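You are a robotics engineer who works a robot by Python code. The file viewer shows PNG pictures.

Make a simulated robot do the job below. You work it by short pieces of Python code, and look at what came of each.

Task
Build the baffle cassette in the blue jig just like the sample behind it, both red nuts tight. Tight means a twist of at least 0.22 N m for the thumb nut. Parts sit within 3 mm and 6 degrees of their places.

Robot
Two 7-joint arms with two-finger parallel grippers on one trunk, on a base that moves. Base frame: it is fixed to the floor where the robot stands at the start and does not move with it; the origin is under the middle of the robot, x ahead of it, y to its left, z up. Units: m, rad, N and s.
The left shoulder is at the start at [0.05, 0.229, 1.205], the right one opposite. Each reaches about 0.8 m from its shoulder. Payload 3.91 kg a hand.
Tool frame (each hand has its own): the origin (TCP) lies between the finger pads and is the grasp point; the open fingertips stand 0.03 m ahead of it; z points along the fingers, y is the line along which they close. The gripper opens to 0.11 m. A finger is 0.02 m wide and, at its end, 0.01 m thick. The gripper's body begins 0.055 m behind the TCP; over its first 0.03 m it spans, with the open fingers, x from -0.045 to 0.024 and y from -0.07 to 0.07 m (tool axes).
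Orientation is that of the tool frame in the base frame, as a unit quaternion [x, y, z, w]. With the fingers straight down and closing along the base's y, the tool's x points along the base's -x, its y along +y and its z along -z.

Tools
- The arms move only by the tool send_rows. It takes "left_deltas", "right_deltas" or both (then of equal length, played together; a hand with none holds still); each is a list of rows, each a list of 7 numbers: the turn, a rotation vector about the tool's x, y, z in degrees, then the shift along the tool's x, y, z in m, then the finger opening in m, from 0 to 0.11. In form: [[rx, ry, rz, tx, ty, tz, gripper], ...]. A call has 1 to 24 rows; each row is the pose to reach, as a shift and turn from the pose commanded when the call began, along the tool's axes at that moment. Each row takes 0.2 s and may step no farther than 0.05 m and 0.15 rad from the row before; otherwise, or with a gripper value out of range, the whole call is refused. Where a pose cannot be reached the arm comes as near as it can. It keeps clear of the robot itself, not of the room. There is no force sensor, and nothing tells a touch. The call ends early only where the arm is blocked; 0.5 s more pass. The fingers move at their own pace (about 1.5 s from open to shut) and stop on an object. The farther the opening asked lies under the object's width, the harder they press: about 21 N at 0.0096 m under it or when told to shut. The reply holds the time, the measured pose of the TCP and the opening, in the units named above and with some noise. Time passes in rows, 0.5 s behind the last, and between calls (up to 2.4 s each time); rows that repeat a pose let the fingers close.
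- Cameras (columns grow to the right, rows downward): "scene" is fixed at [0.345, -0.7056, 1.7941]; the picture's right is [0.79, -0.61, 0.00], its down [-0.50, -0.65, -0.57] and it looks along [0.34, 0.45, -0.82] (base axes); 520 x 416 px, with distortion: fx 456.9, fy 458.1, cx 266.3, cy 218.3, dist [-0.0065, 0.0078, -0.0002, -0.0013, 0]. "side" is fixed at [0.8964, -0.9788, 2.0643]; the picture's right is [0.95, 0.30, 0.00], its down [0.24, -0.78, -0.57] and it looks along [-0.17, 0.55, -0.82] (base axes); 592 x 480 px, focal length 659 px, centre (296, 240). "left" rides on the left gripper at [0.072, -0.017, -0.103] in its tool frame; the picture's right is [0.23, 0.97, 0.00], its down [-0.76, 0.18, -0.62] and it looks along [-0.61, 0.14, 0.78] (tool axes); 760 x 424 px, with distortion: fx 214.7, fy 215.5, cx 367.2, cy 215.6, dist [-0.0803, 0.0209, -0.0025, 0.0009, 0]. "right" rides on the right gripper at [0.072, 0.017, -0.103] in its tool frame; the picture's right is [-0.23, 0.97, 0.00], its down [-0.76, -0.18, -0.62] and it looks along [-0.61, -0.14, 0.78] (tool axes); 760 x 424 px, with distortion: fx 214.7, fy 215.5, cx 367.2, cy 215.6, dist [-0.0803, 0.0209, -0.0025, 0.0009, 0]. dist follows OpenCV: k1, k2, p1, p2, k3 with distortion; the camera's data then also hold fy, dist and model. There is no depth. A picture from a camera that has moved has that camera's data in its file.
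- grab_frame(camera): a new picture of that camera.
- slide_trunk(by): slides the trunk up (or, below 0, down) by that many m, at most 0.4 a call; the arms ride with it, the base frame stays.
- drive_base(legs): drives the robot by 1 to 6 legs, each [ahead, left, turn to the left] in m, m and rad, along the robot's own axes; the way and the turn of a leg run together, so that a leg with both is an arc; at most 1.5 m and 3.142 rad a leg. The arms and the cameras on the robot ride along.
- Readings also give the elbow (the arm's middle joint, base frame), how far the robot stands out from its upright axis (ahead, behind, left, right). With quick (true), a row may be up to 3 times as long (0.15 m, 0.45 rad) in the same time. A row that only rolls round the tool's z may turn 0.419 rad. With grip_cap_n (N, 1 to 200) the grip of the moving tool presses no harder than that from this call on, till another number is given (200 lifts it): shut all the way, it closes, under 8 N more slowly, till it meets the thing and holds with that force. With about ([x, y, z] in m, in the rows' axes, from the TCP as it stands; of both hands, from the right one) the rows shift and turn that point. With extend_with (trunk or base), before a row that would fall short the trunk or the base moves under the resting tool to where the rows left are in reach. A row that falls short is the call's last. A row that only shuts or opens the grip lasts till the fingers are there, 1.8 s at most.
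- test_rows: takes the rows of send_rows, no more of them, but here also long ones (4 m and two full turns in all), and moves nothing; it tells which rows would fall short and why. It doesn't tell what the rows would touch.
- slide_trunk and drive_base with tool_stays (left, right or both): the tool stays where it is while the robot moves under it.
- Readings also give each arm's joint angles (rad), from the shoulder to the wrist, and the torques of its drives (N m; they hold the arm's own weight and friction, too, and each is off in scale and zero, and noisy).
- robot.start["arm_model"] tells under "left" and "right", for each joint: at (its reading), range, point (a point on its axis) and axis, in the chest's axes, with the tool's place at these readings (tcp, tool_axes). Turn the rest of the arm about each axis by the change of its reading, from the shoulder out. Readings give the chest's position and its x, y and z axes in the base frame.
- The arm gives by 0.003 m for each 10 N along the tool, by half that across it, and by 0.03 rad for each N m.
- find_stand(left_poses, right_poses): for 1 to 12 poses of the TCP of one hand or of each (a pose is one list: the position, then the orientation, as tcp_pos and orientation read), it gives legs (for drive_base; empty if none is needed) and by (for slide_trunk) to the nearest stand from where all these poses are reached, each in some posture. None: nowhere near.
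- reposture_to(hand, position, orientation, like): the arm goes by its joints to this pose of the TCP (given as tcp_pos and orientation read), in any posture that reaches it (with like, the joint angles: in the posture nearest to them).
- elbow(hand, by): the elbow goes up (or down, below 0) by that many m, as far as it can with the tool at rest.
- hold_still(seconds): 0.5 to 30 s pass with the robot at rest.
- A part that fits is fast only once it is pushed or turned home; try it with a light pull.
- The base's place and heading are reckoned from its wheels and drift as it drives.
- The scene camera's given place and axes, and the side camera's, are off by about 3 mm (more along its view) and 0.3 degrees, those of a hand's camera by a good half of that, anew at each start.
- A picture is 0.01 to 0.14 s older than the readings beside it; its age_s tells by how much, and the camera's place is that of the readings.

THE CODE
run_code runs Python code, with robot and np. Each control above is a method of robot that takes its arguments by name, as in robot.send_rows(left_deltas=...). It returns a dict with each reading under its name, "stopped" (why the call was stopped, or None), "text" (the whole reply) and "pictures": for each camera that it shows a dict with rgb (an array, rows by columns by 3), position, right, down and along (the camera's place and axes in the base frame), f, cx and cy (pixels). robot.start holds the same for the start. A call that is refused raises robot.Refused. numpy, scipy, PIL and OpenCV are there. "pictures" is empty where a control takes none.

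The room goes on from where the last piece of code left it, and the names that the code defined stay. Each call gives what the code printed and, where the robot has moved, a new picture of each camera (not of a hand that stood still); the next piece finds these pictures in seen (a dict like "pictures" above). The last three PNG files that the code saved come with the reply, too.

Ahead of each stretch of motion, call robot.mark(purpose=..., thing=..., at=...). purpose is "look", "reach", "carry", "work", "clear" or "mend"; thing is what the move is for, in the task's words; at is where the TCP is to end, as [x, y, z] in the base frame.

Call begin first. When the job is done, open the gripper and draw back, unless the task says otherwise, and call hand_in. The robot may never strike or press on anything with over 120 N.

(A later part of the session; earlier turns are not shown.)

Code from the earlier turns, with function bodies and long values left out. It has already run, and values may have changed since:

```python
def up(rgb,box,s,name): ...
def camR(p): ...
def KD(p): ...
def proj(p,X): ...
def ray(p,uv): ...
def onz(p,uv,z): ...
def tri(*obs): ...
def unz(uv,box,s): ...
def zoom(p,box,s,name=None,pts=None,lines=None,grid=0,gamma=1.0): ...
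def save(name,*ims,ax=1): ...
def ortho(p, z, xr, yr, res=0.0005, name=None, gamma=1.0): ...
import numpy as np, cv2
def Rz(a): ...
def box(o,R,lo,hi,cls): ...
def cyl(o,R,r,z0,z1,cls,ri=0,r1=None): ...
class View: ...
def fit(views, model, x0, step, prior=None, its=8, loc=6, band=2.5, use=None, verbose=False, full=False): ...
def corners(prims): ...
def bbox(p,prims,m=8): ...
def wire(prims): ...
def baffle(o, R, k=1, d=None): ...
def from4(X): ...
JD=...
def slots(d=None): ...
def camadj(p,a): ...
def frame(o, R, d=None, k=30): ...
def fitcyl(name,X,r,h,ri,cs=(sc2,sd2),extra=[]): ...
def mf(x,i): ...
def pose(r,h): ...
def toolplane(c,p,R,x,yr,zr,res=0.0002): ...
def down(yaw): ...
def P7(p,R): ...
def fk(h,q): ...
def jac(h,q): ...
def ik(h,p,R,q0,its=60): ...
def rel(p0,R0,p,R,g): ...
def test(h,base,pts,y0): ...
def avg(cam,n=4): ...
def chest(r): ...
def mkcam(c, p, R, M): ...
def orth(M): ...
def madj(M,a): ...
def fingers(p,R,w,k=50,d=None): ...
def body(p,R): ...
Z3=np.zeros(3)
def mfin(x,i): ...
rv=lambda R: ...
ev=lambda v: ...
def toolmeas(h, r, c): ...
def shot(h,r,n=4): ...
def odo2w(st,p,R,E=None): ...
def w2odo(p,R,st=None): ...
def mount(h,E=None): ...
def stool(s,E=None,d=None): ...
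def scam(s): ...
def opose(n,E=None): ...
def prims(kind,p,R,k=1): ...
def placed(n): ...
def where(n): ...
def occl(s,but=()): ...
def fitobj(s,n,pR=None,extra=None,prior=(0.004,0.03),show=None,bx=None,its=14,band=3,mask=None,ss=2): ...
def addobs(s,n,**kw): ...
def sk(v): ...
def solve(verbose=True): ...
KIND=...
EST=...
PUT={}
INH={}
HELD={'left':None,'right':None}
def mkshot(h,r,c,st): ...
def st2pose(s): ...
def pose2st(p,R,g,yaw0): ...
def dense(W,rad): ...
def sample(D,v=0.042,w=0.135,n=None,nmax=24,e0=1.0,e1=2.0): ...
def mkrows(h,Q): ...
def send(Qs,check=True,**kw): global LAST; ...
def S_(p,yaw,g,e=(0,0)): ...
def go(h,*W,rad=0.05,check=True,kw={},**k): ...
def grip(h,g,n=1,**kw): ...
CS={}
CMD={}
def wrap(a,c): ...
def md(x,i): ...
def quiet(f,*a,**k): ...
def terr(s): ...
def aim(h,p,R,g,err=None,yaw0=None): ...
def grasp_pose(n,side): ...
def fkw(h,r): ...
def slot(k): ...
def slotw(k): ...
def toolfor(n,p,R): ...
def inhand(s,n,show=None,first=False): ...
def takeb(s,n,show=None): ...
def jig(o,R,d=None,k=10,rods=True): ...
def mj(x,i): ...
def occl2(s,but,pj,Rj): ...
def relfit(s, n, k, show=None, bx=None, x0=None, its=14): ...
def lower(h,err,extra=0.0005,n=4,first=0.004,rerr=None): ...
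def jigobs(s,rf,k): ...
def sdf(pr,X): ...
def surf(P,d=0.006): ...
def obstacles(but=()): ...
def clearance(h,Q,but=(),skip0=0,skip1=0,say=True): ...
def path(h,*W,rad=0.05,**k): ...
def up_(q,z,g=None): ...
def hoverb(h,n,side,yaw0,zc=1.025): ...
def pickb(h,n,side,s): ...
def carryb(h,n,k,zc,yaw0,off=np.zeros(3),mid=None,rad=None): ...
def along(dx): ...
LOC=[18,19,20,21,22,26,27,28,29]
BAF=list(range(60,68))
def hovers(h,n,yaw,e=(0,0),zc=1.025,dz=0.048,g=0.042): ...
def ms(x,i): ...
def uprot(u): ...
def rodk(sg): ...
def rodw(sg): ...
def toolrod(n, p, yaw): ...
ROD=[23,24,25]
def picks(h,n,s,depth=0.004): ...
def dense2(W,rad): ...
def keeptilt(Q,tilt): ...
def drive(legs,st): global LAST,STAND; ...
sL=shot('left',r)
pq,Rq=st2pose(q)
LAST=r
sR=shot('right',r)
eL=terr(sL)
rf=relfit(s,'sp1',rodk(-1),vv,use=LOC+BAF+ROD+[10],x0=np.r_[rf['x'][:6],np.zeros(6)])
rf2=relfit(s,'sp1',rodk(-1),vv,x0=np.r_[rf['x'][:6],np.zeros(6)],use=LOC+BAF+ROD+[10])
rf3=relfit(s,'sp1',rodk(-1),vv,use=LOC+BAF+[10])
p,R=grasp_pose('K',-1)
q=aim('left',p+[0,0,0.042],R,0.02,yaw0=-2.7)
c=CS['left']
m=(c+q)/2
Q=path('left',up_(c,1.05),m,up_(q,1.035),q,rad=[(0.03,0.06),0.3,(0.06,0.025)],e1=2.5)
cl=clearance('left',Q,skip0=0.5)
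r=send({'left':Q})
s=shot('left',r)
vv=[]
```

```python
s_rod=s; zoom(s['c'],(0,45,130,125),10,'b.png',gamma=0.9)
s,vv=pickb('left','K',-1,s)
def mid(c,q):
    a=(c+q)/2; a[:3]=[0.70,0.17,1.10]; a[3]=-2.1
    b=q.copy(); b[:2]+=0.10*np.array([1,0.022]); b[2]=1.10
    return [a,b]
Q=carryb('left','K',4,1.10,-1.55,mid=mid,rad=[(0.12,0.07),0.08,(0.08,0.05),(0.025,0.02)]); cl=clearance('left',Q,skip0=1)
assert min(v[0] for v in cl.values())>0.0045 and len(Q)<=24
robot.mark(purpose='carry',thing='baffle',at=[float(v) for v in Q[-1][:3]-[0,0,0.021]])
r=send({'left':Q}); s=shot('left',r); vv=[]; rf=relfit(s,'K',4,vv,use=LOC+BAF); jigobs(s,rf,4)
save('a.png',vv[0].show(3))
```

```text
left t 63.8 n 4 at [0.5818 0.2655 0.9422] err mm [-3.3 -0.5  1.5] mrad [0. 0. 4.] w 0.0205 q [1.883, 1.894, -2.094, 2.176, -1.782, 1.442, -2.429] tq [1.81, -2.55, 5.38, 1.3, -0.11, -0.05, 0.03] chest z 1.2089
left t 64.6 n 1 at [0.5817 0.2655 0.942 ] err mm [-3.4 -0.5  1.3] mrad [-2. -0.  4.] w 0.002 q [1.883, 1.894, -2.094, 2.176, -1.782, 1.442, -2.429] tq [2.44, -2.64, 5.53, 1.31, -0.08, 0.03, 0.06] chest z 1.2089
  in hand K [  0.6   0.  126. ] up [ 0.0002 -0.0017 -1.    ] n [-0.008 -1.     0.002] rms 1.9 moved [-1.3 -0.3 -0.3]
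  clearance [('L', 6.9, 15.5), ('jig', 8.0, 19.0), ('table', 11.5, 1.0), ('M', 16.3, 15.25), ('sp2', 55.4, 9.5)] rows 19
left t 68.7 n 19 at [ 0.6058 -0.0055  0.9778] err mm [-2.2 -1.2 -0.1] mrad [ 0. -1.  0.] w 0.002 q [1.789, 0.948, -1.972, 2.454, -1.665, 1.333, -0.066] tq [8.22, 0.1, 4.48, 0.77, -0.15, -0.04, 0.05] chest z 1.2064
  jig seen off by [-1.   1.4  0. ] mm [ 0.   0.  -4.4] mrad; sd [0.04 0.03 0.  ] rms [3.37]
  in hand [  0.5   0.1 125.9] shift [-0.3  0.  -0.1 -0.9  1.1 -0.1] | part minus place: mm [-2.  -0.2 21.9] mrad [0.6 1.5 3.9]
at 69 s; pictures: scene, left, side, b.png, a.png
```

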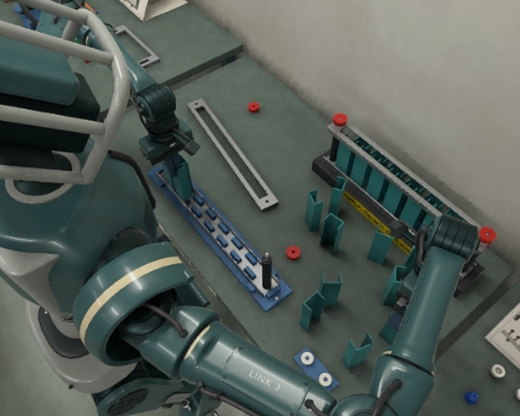

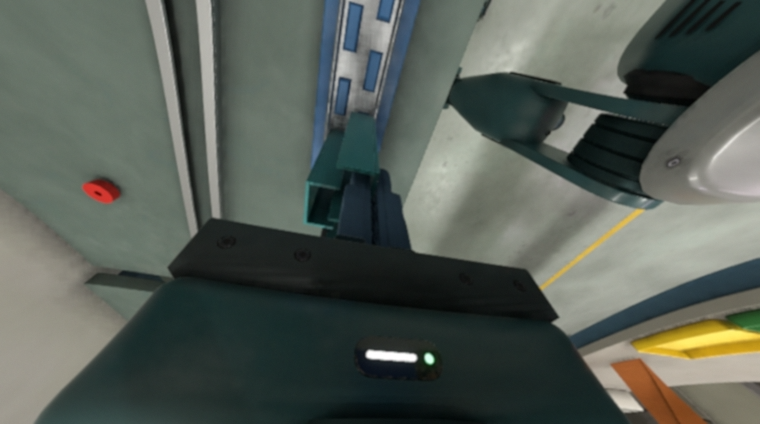

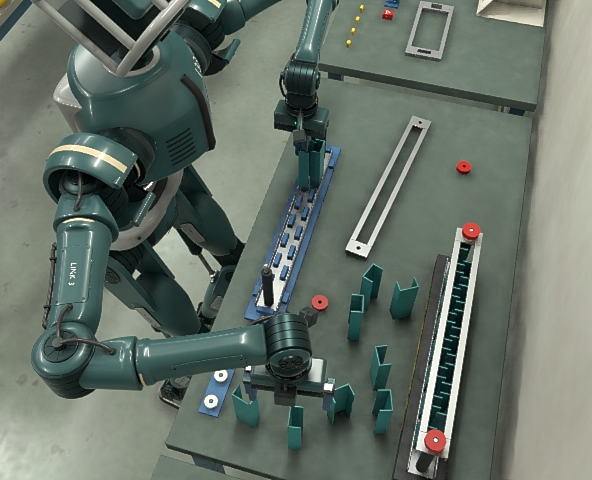

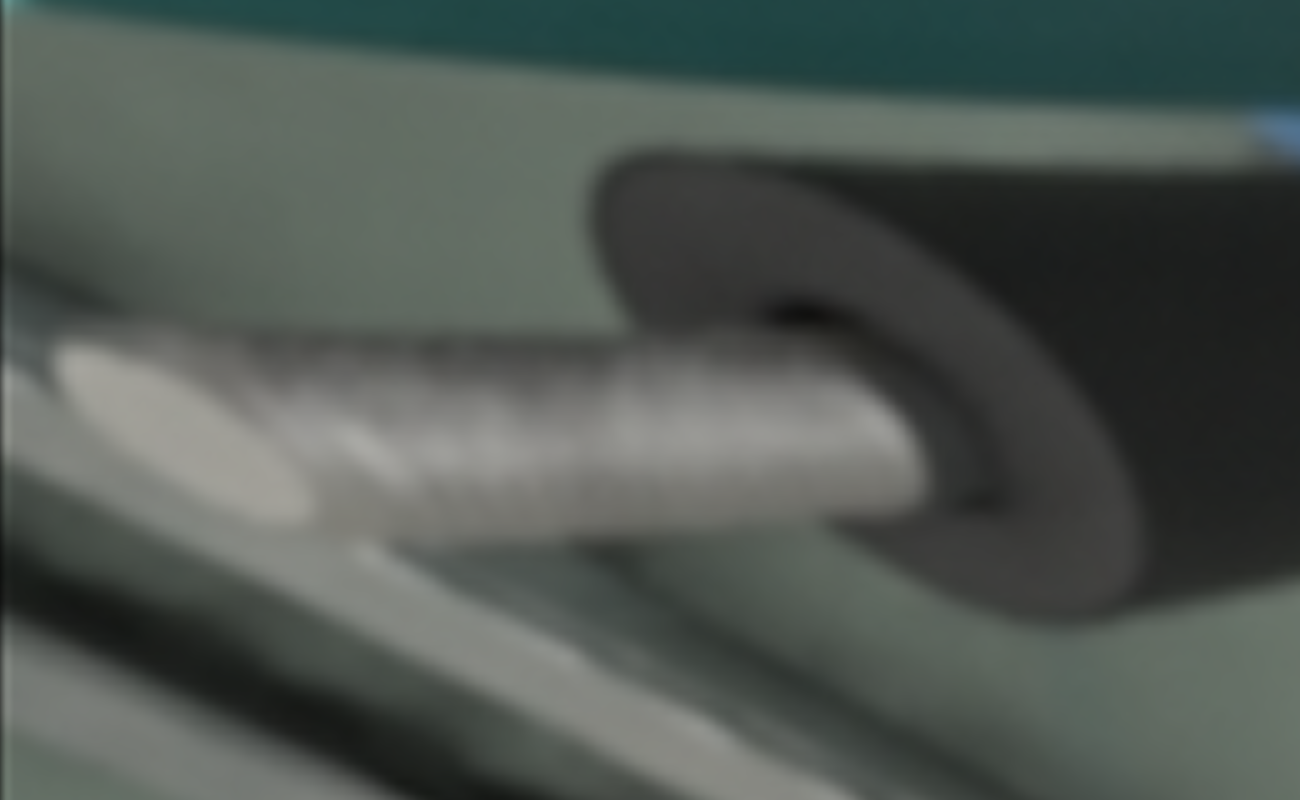

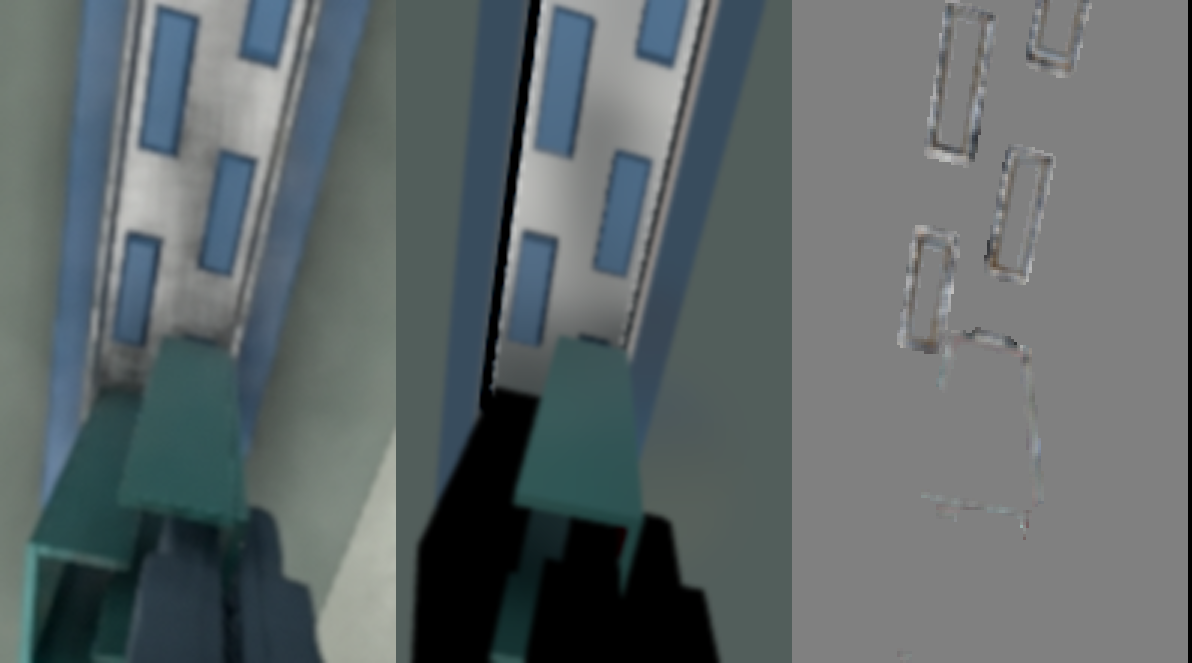

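```python
def seat(h,n,k,rf,extra=0.0005):
    INH[n]=rf['inh']; assert np.linalg.norm(rf['err'][:2])<0.005 and 0.015<rf['err'][2]<0.027
    r=lower(h,rf['err'],extra=extra,rerr=rf['rerr'] if abs(rf['rerr'][2])>0.012 else None)
    s=shot(h,r); vv=[]; rf2=relfit(s,n,k,vv,x0=np.r_[rf['x'][:6],np.zeros(6)],use=LOC+BAF); jigobs(s,rf2,k)
    ok=np.linalg.norm(rf2['err'][:2])<0.0018 and abs(rf2['err'][2])<0.002 and np.abs(rf2['x'][6:9]).max()<0.0008 and np.abs(rf2['x'][9:11]).max()<0.015
    print('  seated' if ok else '  NOT SEATED'); return ok,s,vv
ok,s,vv=seat('left','K',4,rf); save('a.png',vv[0].show(3))
```

```text
left t 69.9 n 4 at [ 0.6084 -0.0044  0.9564] err mm [-1.6 -0.3  0.9] mrad [0. 5. 3.] w 0.002 q [1.73, 0.939, -2.005, 2.429, -1.744, 1.3, -0.066] tq [8.52, -0.45, 4.59, 1.05, -0.36, 0.24, 0.09] chest z 1.2064
  jig seen off by [-0.1  0.7  0. ] mm [ 0.  0. -1.] mrad; sd [0.04 0.04 0.  ] rms [3.97]
  in hand [  0.9   0.2 125.9] shift [ 0.  -0.  -0.1 -1.4  3.   0.1] | part minus place: mm [ 0.1 -0.  -0.4] mrad [-5.   5.8  2.5]
  seated
at 70 s; pictures: scene, left, side, a.png
```

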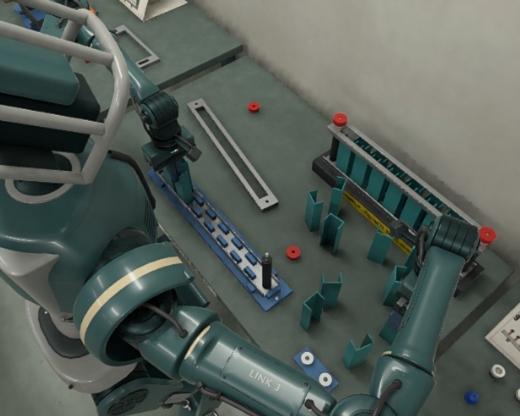

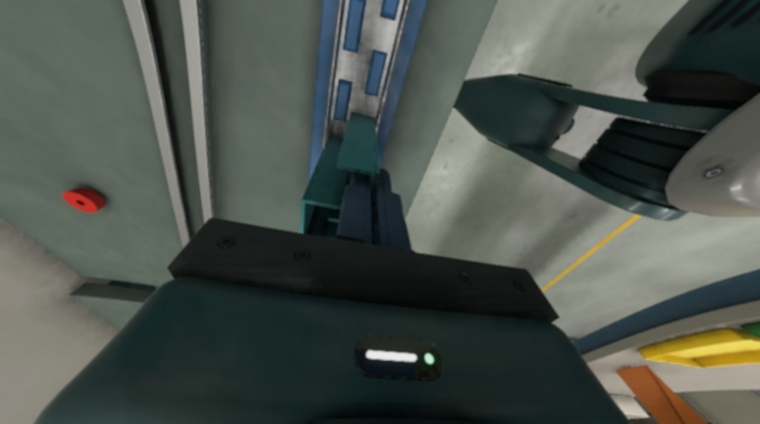

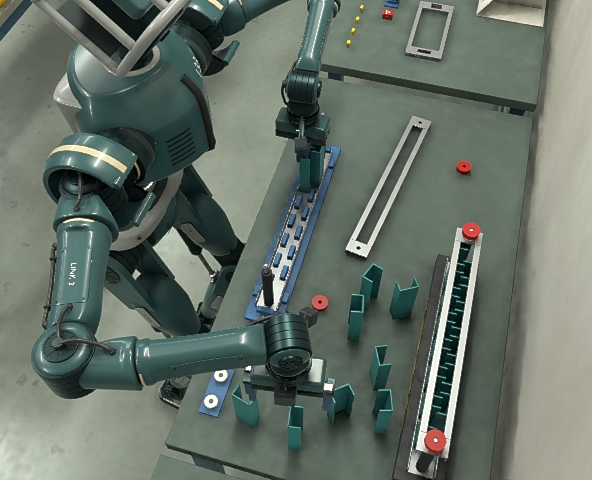

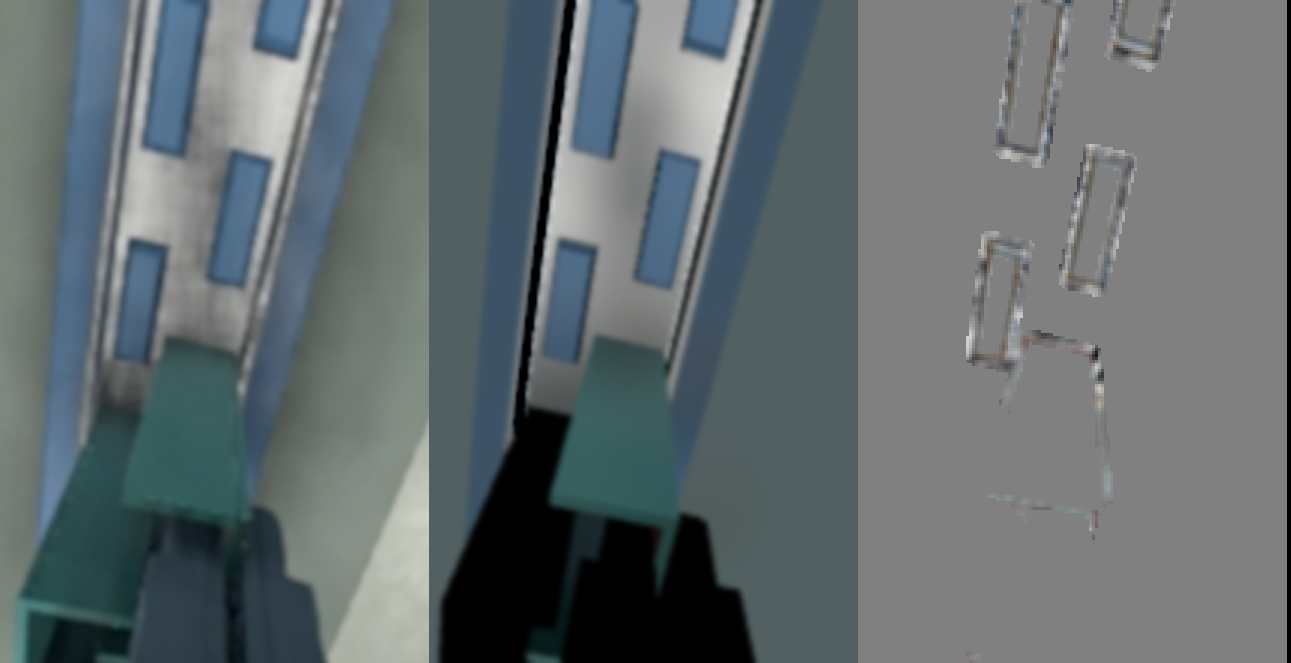

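```python
robot.mark(purpose='clear',thing='baffle',at=[0.78,0.24,1.06])
r=grip('left',0.009); PUT['K']=slot(4); HELD['left']=None; solve(False)
c=CS['left']; QL=path('left',up_(c,1.05),S_([0.78,0.24,1.06],-1.69,0.075),rad=[(0.03,0.08)]); clearance('left',QL,skip0=2)
p,R=grasp_pose('I',1); q=aim('right',p+[0,0,0.042],R,0.02,(terr(sR)[0]*0.5,Z3)); 
QR=path('right',q,n=len(QL),e0=3,e1=4); QR[:,6]=0.02; clearance('right',QR)
r=send({'left':QL,'right':QR}); s=shot('right',r); vv=[]
for n in('I','J','F'): addobs(s,n,show=vv)
solve(); print(EST['o']['I'],terr(s)); save('a.png',vv[0].show(4))
```

```text
left t 70.5 n 1 at [ 0.6084 -0.0045  0.9563] err mm [-1.6 -0.4  0.8] mrad [0. 5. 3.] w 0.008 q [1.73, 0.939, -2.005, 2.429, -1.744, 1.3, -0.065] tq [8.64, -0.58, 4.45, 1.26, -0.14, 0.07, 0.09] chest z 1.2064
  clearance [('K', 16.9, 2.0), ('L', 16.9, 2.0), ('M', 30.9, 2.0), ('rods', 48.0, 5.5), ('sp2', 71.0, 5.25)] rows 11
  clearance [('I', 19.2, 11.0), ('J', 49.5, 11.0), ('F', 63.6, 11.0), ('G', 122.3, 11.0), ('E', 124.4, 0.0)] rows 11
left t 73.3 n 11 at [0.7767 0.24   1.0596] err mm [-3.3  0.  -0.4] mrad [-3.  0.  3.] w 0.0775 q [1.944, 1.215, -1.911, 1.592, -1.442, 1.58, -1.335] tq [9.87, -2.87, 6.49, -0.42, -0.17, -0.03, 0.12] chest z 1.2051
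right t 73.3 n 11 at [ 0.7645 -0.5928  0.9841] err mm [-1.2 -0.5 -0.7] mrad [ 2. -1.  0.] w 0.0198 q [1.583, 1.253, -1.681, 1.698, -1.58, 1.47, -1.288] tq [9.67, -0.42, 5.69, 0.57, 0.03, -0.06, -0.23] chest z 1.2051
  I d(mm) [-1.  -0.7  0.6] rot [ 0.    -0.003  0.008] rms 2.9 1659
  J d(mm) [-1.4 -0.   0.7] rot [-0.005  0.003  0.011] rms 3.0 2802
  F d(mm) [-2.3  0.5  1.4] rot [ 0.002 -0.009 -0.001] rms 1.9 3127
mounts [1.5094 0.386  0.0121 4.2203 2.4401 0.2977] [0.9326 0.6964 0.0533 3.2413 5.726  3.6079]
jig [ 0.6299 -0.1167  0.0216] {'table': 0.8158, 'jig': 0.831, 'frame': 0.8316, 'nut': 0.8339, 'washer': 0.8354} stands {1: array([0., 0., 0.]), 0: array([ 1.2,  1.1, -0.7]), 2: array([-0.6, -0. ,  0.5])}
chi [2.4, 1.1, 1.8, 0.8, 1.2, 0.5, 0.6, 0.6, 0.7, 0.4, 3.0, 0.5, 0.3, 0.3, 0.4, 0.6, 0.6, 0.8, 1.3, 0.6, 0.7, 1.0, 0.3, 0.8] last d [ 0.6887 -0.0181 -0.3478  0.0443 -0.1793 -0.8199]
[ 0.7656 -0.5932  0.1699] (array([ 0.0003, -0.0016,  0.0002]), array([ 0.0022, -0.0026,  0.0006]))
at 73 s; pictures: scene, right, left, side, a.png
```

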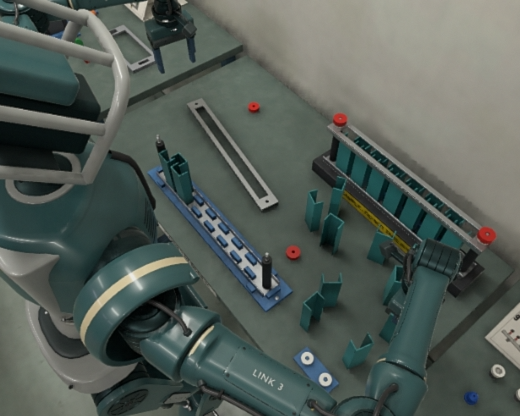

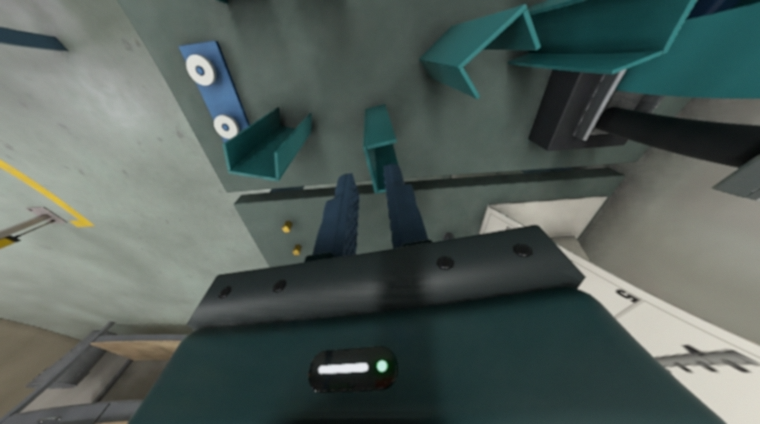

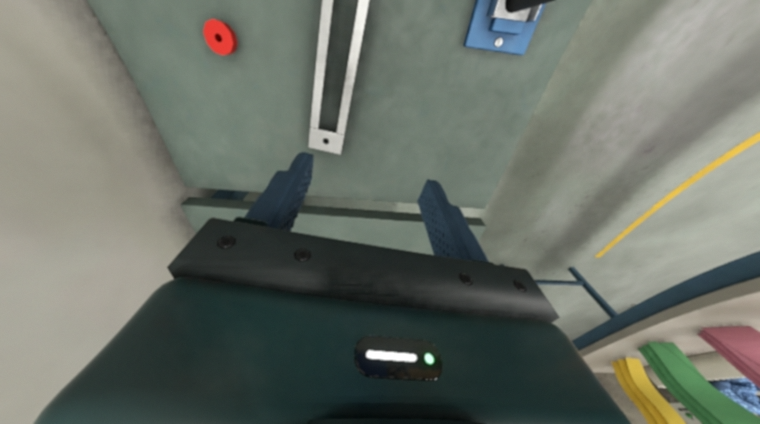

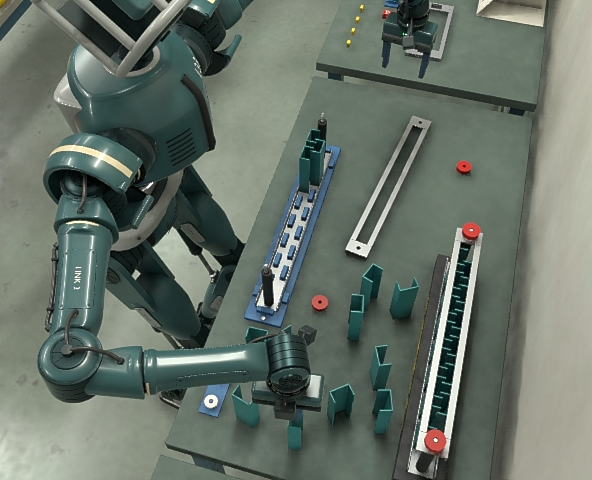

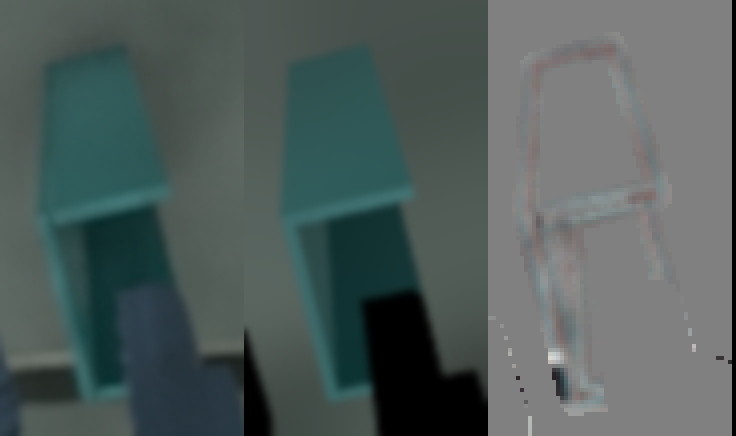

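```python
sLpark=shot('left',LAST); addobs(sLpark,'frame'); addobs(sLpark,'nutL')
OFF={'right':np.zeros(3),'left':np.zeros(3)}
def carry2(h,n,k,zc=1.10,dx=0.10,r0=(0.03,0.06),r1=(0.15,0.05),yaw0=1.59):
    def mid(c,q):
        b=q.copy(); b[:2]+=dx*np.array([1,0.022]); b[2]=zc; return [b]
    Q=carryb(h,n,k,zc,yaw0,off=OFF[h],mid=mid,rad=[r0,r1,(0.025,0.02)]); cl=clearance(h,Q,skip0=1)
    return Q,cl
def okcl(cl): return all(d>(0.0045 if (k in PUT or k in('jig',)) else 0.009) for k,(d,t) in cl.items())
def bring(h,n,k,Q):
    robot.mark(purpose='carry',thing='baffle',at=[float(v) for v in Q[-1][:3]-[0,0,0.021]])
    r=send({h:Q}); s=shot(h,r); vv=[]; rf=relfit(s,n,k,vv,use=LOC+BAF); jigobs(s,rf,k); return s,rf,vv
s,vv=pickb('right','I',1,s); save('b.png',vv[0].show(4))
Q,cl=carry2('right','I',-6); assert okcl(cl) and len(Q)<=24
s,rf,vv=bring('right','I',-6,Q); save('a.png',vv[0].show(3))
```

```text
frame d(mm) [-0.9 -3.4  0.2] rot [ 0.001  0.    -0.001] rms 3.1 4101
  nutL d(mm) [ 0.8  0.1 -2.2] rot [ 0.    -0.019 -0.008] rms 3.9 950
right t 74.4 n 4 at [ 0.7658 -0.5928  0.9418] err mm [ 0.1 -1.2 -0.8] mrad [ 0.  0. -2.] w 0.0198 q [1.497, 1.236, -1.707, 1.677, -1.616, 1.368, -1.286] tq [10.02, 0.51, 5.74, 0.54, -0.05, -0.1, -0.26] chest z 1.2051
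right t 75.2 n 1 at [ 0.7658 -0.5928  0.9418] err mm [ 0.1 -1.2 -0.8] mrad [ 0.  0. -2.] w 0.0024 q [1.497, 1.236, -1.707, 1.677, -1.616, 1.368, -1.286] tq [9.99, 0.53, 5.93, 0.48, 0.01, -0.07, -0.24] chest z 1.2051
  in hand I [ -0.7  -0.2 126.9] up [ 0.004  -0.0008 -1.    ] n [-0.009  1.    -0.001] rms 2.3 moved [0.2 0.3 0.1]
  clearance [('jig', 8.0, 18.0), ('table', 12.5, 1.0), ('sp1', 17.8, 14.25), ('rods', 24.2, 13.75), ('G', 36.1, 7.5)] rows 18
right t 79.2 n 18 at [ 0.6139 -0.2872  0.9783] err mm [-0.2 -1.5 -0.6] mrad [ 2. -1.  0.] w 0.0021 q [1.604, 0.634, -1.765, 2.33, -1.672, 1.421, 0.103] tq [10.05, -0.48, 4.82, 0.64, -0.09, -0.18, -0.19] chest z 1.2091
  jig seen off by [ 0.1 -0.8  0. ] mm [0.  0.  1.3] mrad; sd [0.04 0.03 0.  ] rms [3.07]
  in hand [ -0.6  -0.5 126.9] shift [ 0.1 -0.   0.   2.7 -0.1 -3.6] | part minus place: mm [-0.8 -0.9 22.5] mrad [0.2 2.  4.1]
at 79 s; pictures: scene, right, left, side, b.png, a.png
```

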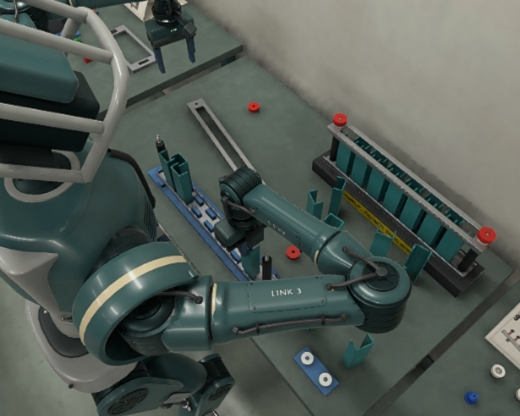

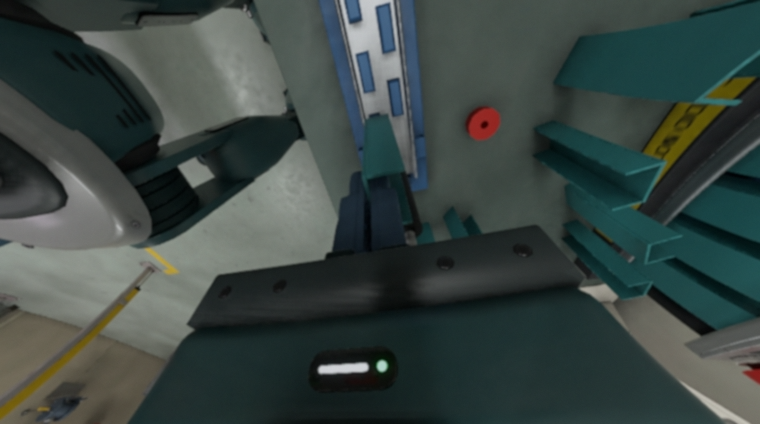

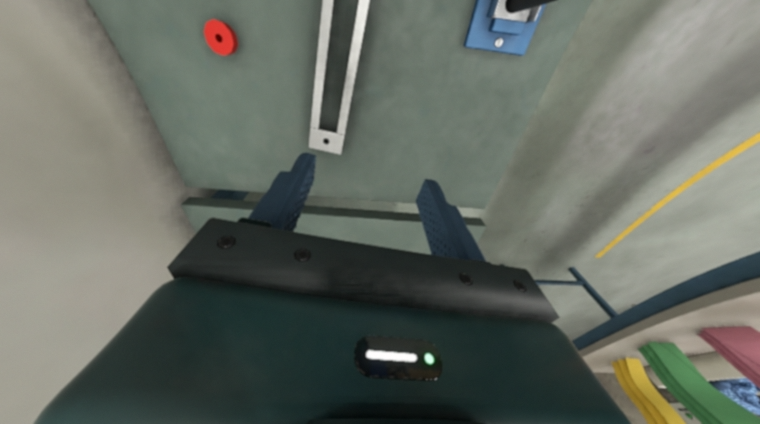

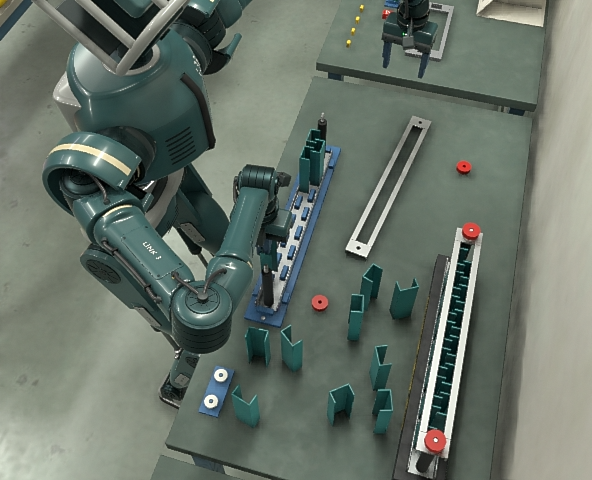

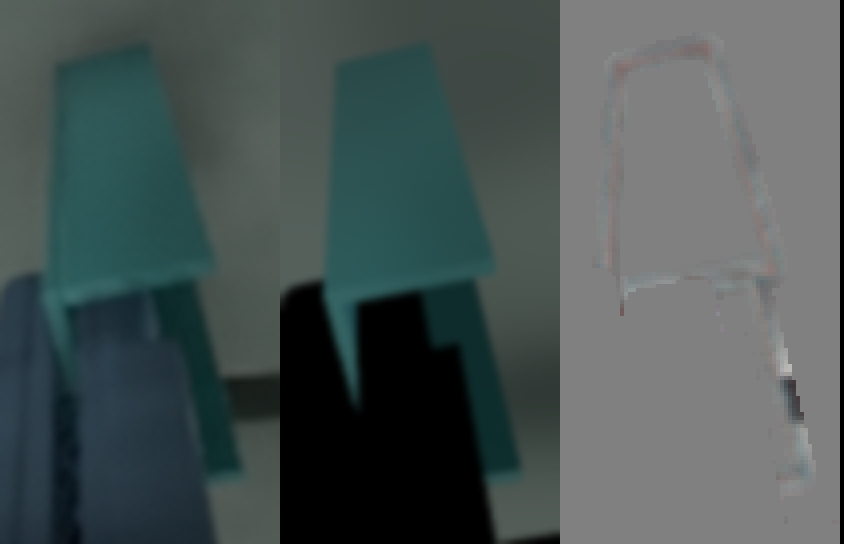

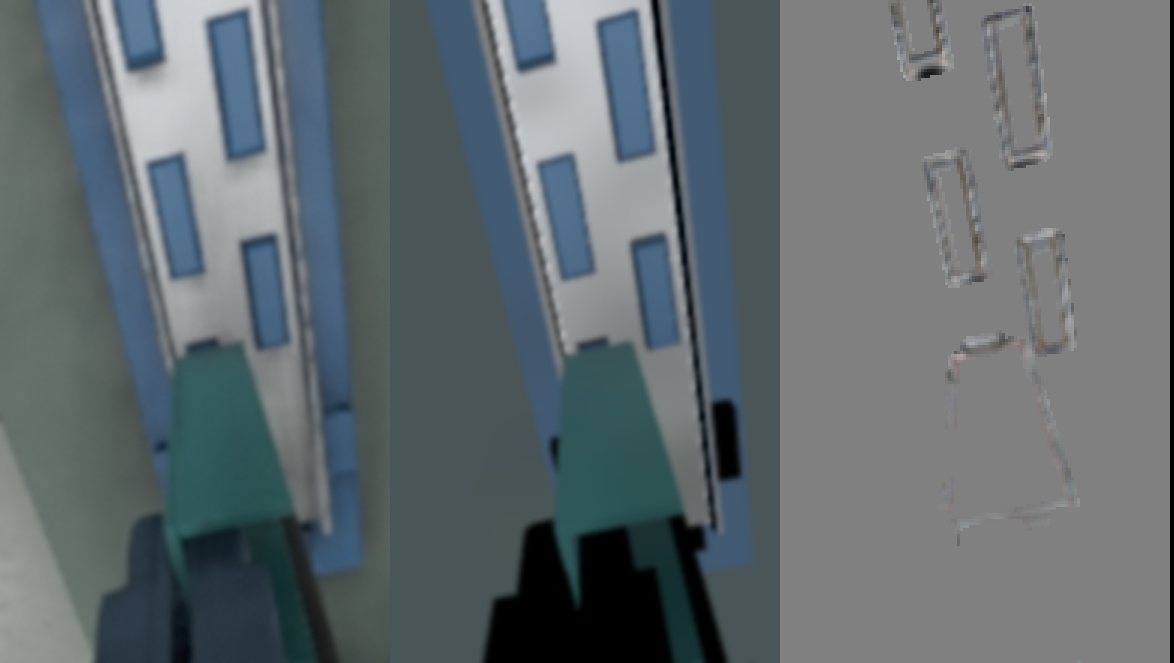

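```python
def visible(s,n):
    p=opose(n)[0]+[0,0,0.06]; c=scam(s); cc=(p-c['position'])@camR(c).T
    if cc[2]<0.05 or np.linalg.norm(cc)>0.33: return False
    q=proj(c,corners(prims(KIND[n],*opose(n)))); return q[:,0].min()>5 and q[:,0].max()<755 and q[:,1].min()>3 and q[:,1].max()<215
def fetch(h,n,k,yaw0,zc=1.03):
    side=1 if k%2==0 else -1
    Q=hoverb(h,n,side,np.radians(yaw0),zc); assert abs(Q[-1][3]-np.radians(yaw0))<0.2
    cl=clearance(h,Q,skip0=2); assert min(v[0] for v in cl.values())>0.008 and len(Q)<=24
    robot.mark(purpose='reach',thing='baffle',at=[float(v) for v in Q[-1][:3]-[0,0,0.042]])
    r=send({h:Q}); s=shot(h,r); vv=[]
    o=addobs(s,n,show=vv); assert np.abs(o['x'][:2]).max()<0.006 and o['rms']<6 and np.abs(o['x'][3:5]).max()<0.03
    for m in KIND:
        if m!=n and m not in PUT and KIND[m] in('baffle','nut','washer') and visible(s,m): addobs(s,m)
    solve(False); print('  est',EST['o'][n],'tool err',np.round(terr(s)[0]*1000,1))
    s,v2=pickb(h,n,side,s); return s,vv+v2
def letgo(h,n,k):
    c=CS[h]; robot.mark(purpose='clear',thing='baffle',at=[float(c[0]),float(c[1]),1.03])
    grip(h,0.009); PUT[n]=slot(k); HELD[h]=None
ok,s,vv=seat('right','I',-6,rf); assert ok
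letgo('right','I',-6)
s,vv=fetch('right','G',-5,-38); save('b.png',*[v.show(3) for v in vv],ax=0)
Q,cl=carry2('right','G',-5,dx=0.07); assert okcl(cl) and len(Q)<=24
s,rf,vv=bring('right','G',-5,Q); save('a.png',vv[0].show(3))
```

```text
right t 80.3 n 4 at [ 0.6142 -0.2857  0.9572] err mm [-0.7 -0.9  1.3] mrad [-1.  2.  3.] w 0.0021 q [1.557, 0.621, -1.803, 2.311, -1.742, 1.398, 0.106] tq [10.27, -0.06, 4.03, 1.05, -0.14, 0.02, -0.2] chest z 1.2092
  jig seen off by [ 0.1 -1.4  0. ] mm [0.  0.  2.2] mrad; sd [0.03 0.02 0.  ] rms [3.39]
  in hand [ -0.9  -0.6 126.9] shift [-0.1  0.   0.   1.5 -1.3 -0.2] | part minus place: mm [-0.7  0.1 -0.5] mrad [-2.8  4.1  4.9]
  seated
right t 80.8 n 1 at [ 0.615  -0.2871  0.9557] err mm [ 0.1 -2.3 -0.2] mrad [-3.  1.  3.] w 0.0082 q [1.555, 0.623, -1.806, 2.309, -1.745, 1.396, 0.103] tq [10.34, 0.65, 4.8, 1.43, -0.01, -0.08, -0.22] chest z 1.209
  clearance [('I', 15.7, 2.0), ('G', 19.5, 21.0), ('rods', 20.6, 5.25), ('H', 24.6, 21.0), ('sp1', 31.2, 2.0)] rows 21
right t 85.5 n 21 at [ 0.7174 -0.4515  0.985 ] err mm [1.5 0.5 0.2] mrad [ 3.  1. -2.] w 0.0202 q [1.669, 1.103, -1.791, 2.063, -1.592, 1.433, 1.635] tq [10.25, -0.94, 5.55, 0.54, 0.01, -0.02, -0.26] chest z 1.2065
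  G d(mm) [-0.9  0.2 -0.6] rot [0.008 0.006 0.024] rms 2.8 1913
  w1 d(mm) [-0.7  0.3  0.8] rot [-0.013  0.001  0.   ] rms 5.2 618
  w2 d(mm) [-2.3 -0.4 -1.3] rot [-0.006 -0.006 -0.   ] rms 5.6 727
  est [ 0.7152 -0.452   0.9045] tool err [-0.7 -1.   0. ]
right t 86.7 n 4 at [ 0.7165 -0.4528  0.9424] err mm [ 0.1 -1.5 -0.3] mrad [ 3.  1. -1.] w 0.0202 q [1.599, 1.08, -1.855, 2.035, -1.674, 1.333, 1.634] tq [9.71, -0.56, 5.53, 0.74, -0.05, -0.06, -0.24] chest z 1.2052
right t 87.5 n 1 at [ 0.7165 -0.4528  0.9423] err mm [ 0.1 -1.5 -0.4] mrad [ 3.  1. -1.] w 0.0023 q [1.599, 1.08, -1.855, 2.035, -1.676, 1.333, 1.634] tq [10.06, -0.3, 5.46, 0.94, -0.02, -0.03, -0.2] chest z 1.2052
  in hand G [ -0.3  -1.  125.5] up [ 0.0055  0.0072 -1.    ] n [ 0.018 -1.    -0.007] rms 1.9 moved [0.2 0.2 1.5]
  clearance [('I', 6.9, 21.5), ('jig', 8.0, 24.0), ('H', 23.7, 1.0), ('table', 23.8, 1.0), ('sp1', 46.2, 21.75)] rows 24
right t 92.9 n 24 at [ 0.6537 -0.2568  0.9783] err mm [-0.   0.8  0.9] mrad [-1.  0.  3.] w 0.0018 q [1.566, 0.534, -1.709, 2.15, -1.656, 1.45, 0.01] tq [11.9, 0.54, 5.51, 0.93, 0.08, 0.03, -0.21] chest z 1.208
  jig seen off by [-0.6 -1.4  0. ] mm [ 0.   0.  -1.5] mrad; sd [0.03 0.02 0.  ] rms [3.37]
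  in hand [ -0.   -0.5 125.5] shift [ 0.2  0.2  0.1 -3.5  0.6 -1.4] | part minus place: mm [ 1.5 -0.2 22.5] mrad [-0.8 -3.6  8.3]
at 93 s; pictures: scene, right, side, b.png, a.png
```

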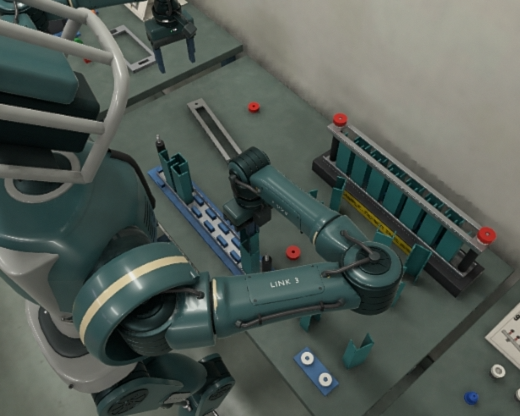

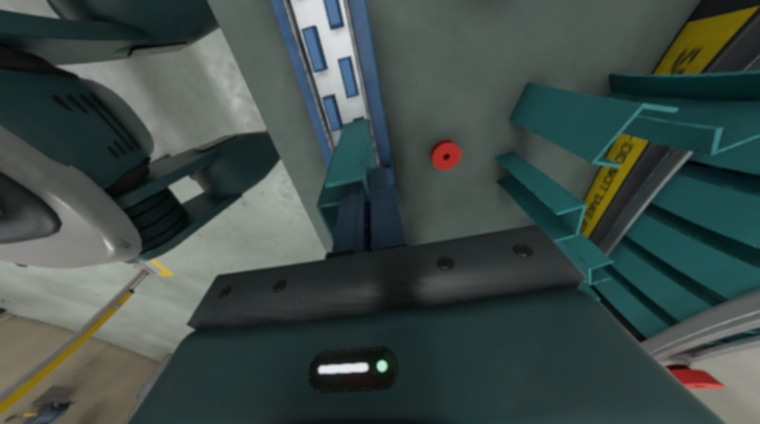

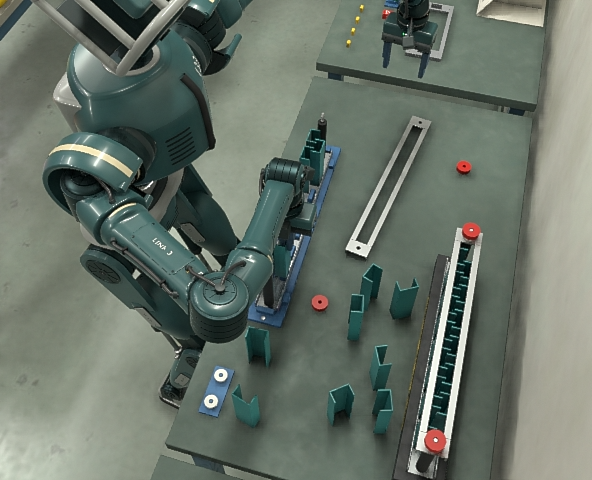

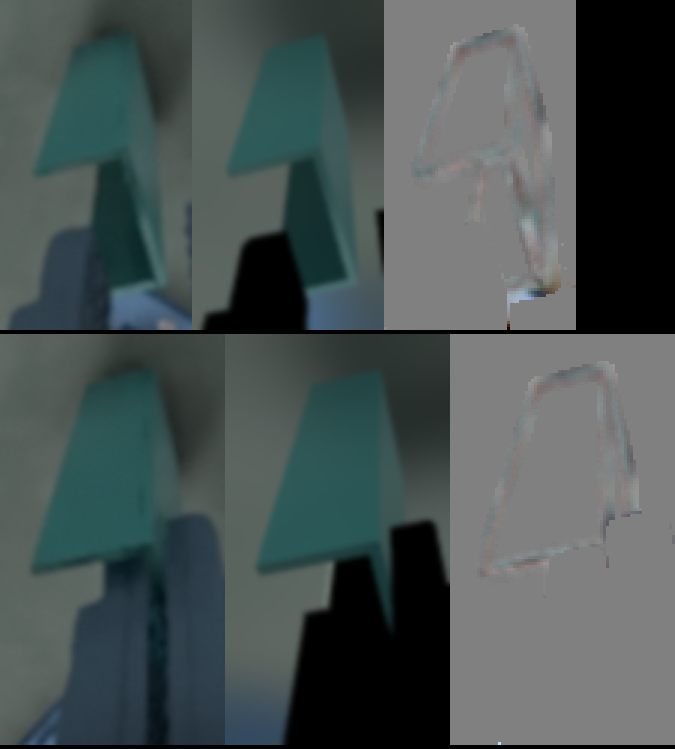

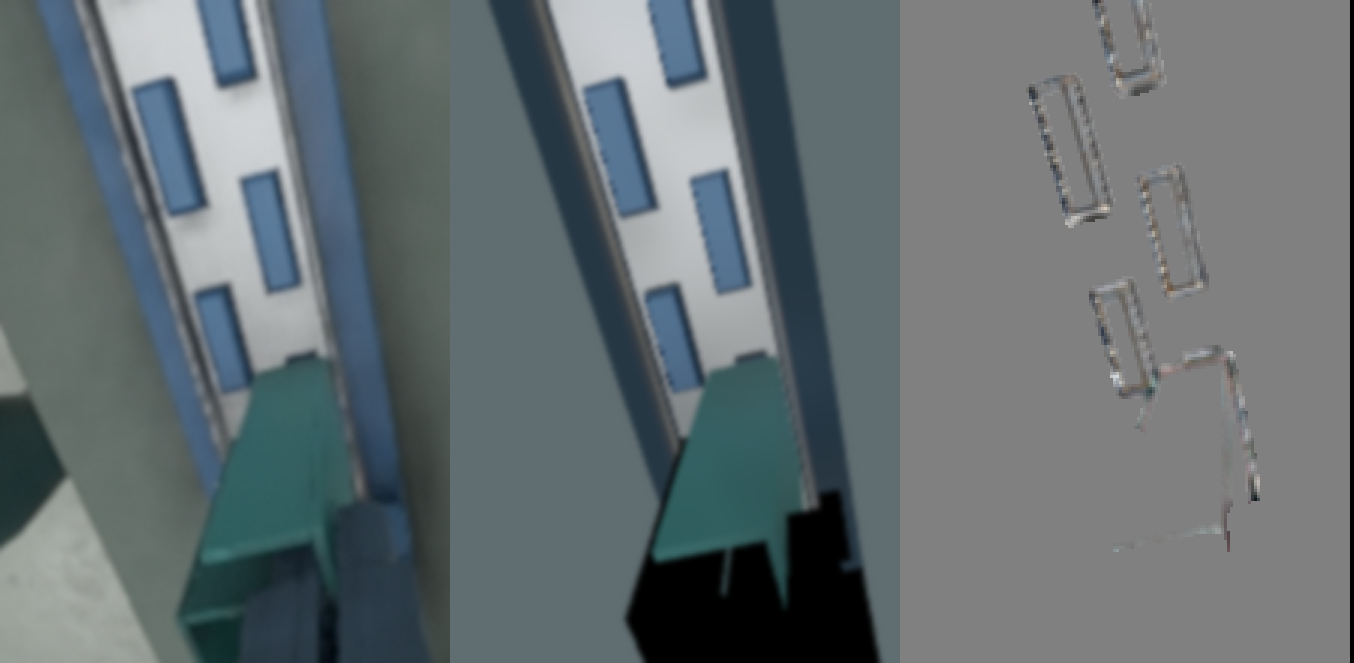

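```python
ok,s,vv=seat('right','G',-5,rf,extra=0.0); assert ok
letgo('right','G',-5)
s,vv=fetch('right','H',-4,4); save('b.png',*[v.show(3) for v in vv],ax=0)
Q,cl=carry2('right','H',-4,dx=0.12,r0=(0.08,0.06)); assert okcl(cl) and len(Q)<=24
s,rf,vv=bring('right','H',-4,Q); save('a.png',vv[0].show(3))
```

```text
right t 94.0 n 4 at [ 0.6516 -0.2582  0.9577] err mm [-0.6 -0.8  2.8] mrad [ 3. -1.  3.] w 0.0018 q [1.525, 0.534, -1.742, 2.147, -1.719, 1.421, 0.017] tq [9.66, 0.21, 3.45, 1.02, 0.11, 0.19, -0.32] chest z 1.2081
  jig seen off by [-1. -1.  0.] mm [ 0.   0.  -3.2] mrad; sd [0.03 0.02 0.  ] rms [3.79]
  in hand [  0.1  -0.2 125.5] shift [ 0.1 -0.  -0.  -2.6 -0.3 -8.5] | part minus place: mm [0.4 0.1 1.4] mrad [ 3.9 -8.6 15.4]
  seated
right t 95.2 n 1 at [ 0.6529 -0.2586  0.955 ] err mm [ 0.7 -1.2  0.1] mrad [1. 0. 3.] w 0.0081 q [1.524, 0.532, -1.745, 2.143, -1.721, 1.421, 0.019] tq [11.4, 0.47, 5.03, 1.24, -0.02, -0.06, -0.16] chest z 1.208
  clearance [('G', 16.9, 2.0), ('I', 17.0, 2.0), ('H', 19.5, 15.0), ('rods', 22.1, 6.5), ('sp1', 47.4, 5.75)] rows 15
right t 98.8 n 15 at [ 0.6569 -0.4509  0.9852] err mm [-0.9 -1.3  0.4] mrad [-4.  2.  2.] w 0.0201 q [1.574, 1.225, -1.707, 2.283, -1.656, 1.473, 0.995] tq [8.86, 0.52, 5.05, 0.81, 0.05, 0.03, -0.26] chest z 1.2099
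  H d(mm) [-0.  -1.3  1.2] rot [ 0.001  0.    -0.017] rms 1.8 1680
  J d(mm) [-0.1 -1.   1.6] rot [-0.002  0.002 -0.003] rms 2.8 3480
  nutR d(mm) [-0.5 -1.5  1.8] rot [0.011 0.002 0.005] rms 2.9 1128
  w1 d(mm) [ 0.2 -0.9  1.3] rot [-0.032 -0.001 -0.009] rms 5.2 574
  w2 d(mm) [-1.2 -2.2 -1. ] rot [-0.03   0.002  0.001] rms 4.8 576
  est [ 0.6574 -0.4495 -1.5076] tool err [-1.5 -2.7  0.6]
right t 99.9 n 4 at [ 0.6584 -0.4476  0.9435] err mm [-0.8 -0.5  1.3] mrad [-4.  2. -0.] w 0.0201 q [1.477, 1.192, -1.756, 2.25, -1.772, 1.386, 1.021] tq [7.82, 0.61, 4.57, 1.34, -0.07, -0.16, -0.26] chest z 1.2099
right t 100.7 n 1 at [ 0.6585 -0.4477  0.9434] err mm [-0.7 -0.6  1.2] mrad [-4.  2. -0.] w 0.0024 q [1.477, 1.192, -1.754, 2.25, -1.772, 1.386, 1.021] tq [8.53, 0.83, 4.73, 1.76, 0.0, -0.08, -0.23] chest z 1.2099
  in hand H [  0.5  -0.5 128. ] up [-0.0055  0.0014 -1.    ] n [-0.005  1.     0.001] rms 1.9 moved [-0.2  1.4 -0.2]
  clearance [('G', 6.6, 20.75), ('jig', 8.0, 21.0), ('table', 11.2, 1.0), ('I', 16.6, 17.5), ('sp1', 43.4, 9.25)] rows 21
right t 105.3 n 21 at [ 0.6131 -0.229   0.979 ] err mm [ 0.4  0.9 -0.9] mrad [1. 3. 2.] w 0.0021 q [1.566, 0.417, -1.703, 2.217, -1.655, 1.471, 0.209] tq [11.04, 0.03, 5.2, 0.73, 0.0, -0.1, -0.26] chest z 1.2065
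  jig seen off by [ 0.2 -1.3  0. ] mm [0.  0.  2.5] mrad; sd [0.03 0.03 0.  ] rms [3.44]
  in hand [  0.2  -0.6 127.9] shift [-0.2 -0.1 -0.1 -0.4 -0.5 -1.5] | part minus place: mm [ 0.1 -0.9 23. ] mrad [-2.4  1.   2.1]
at 105 s; pictures: scene, right, side, b.png, a.png
```

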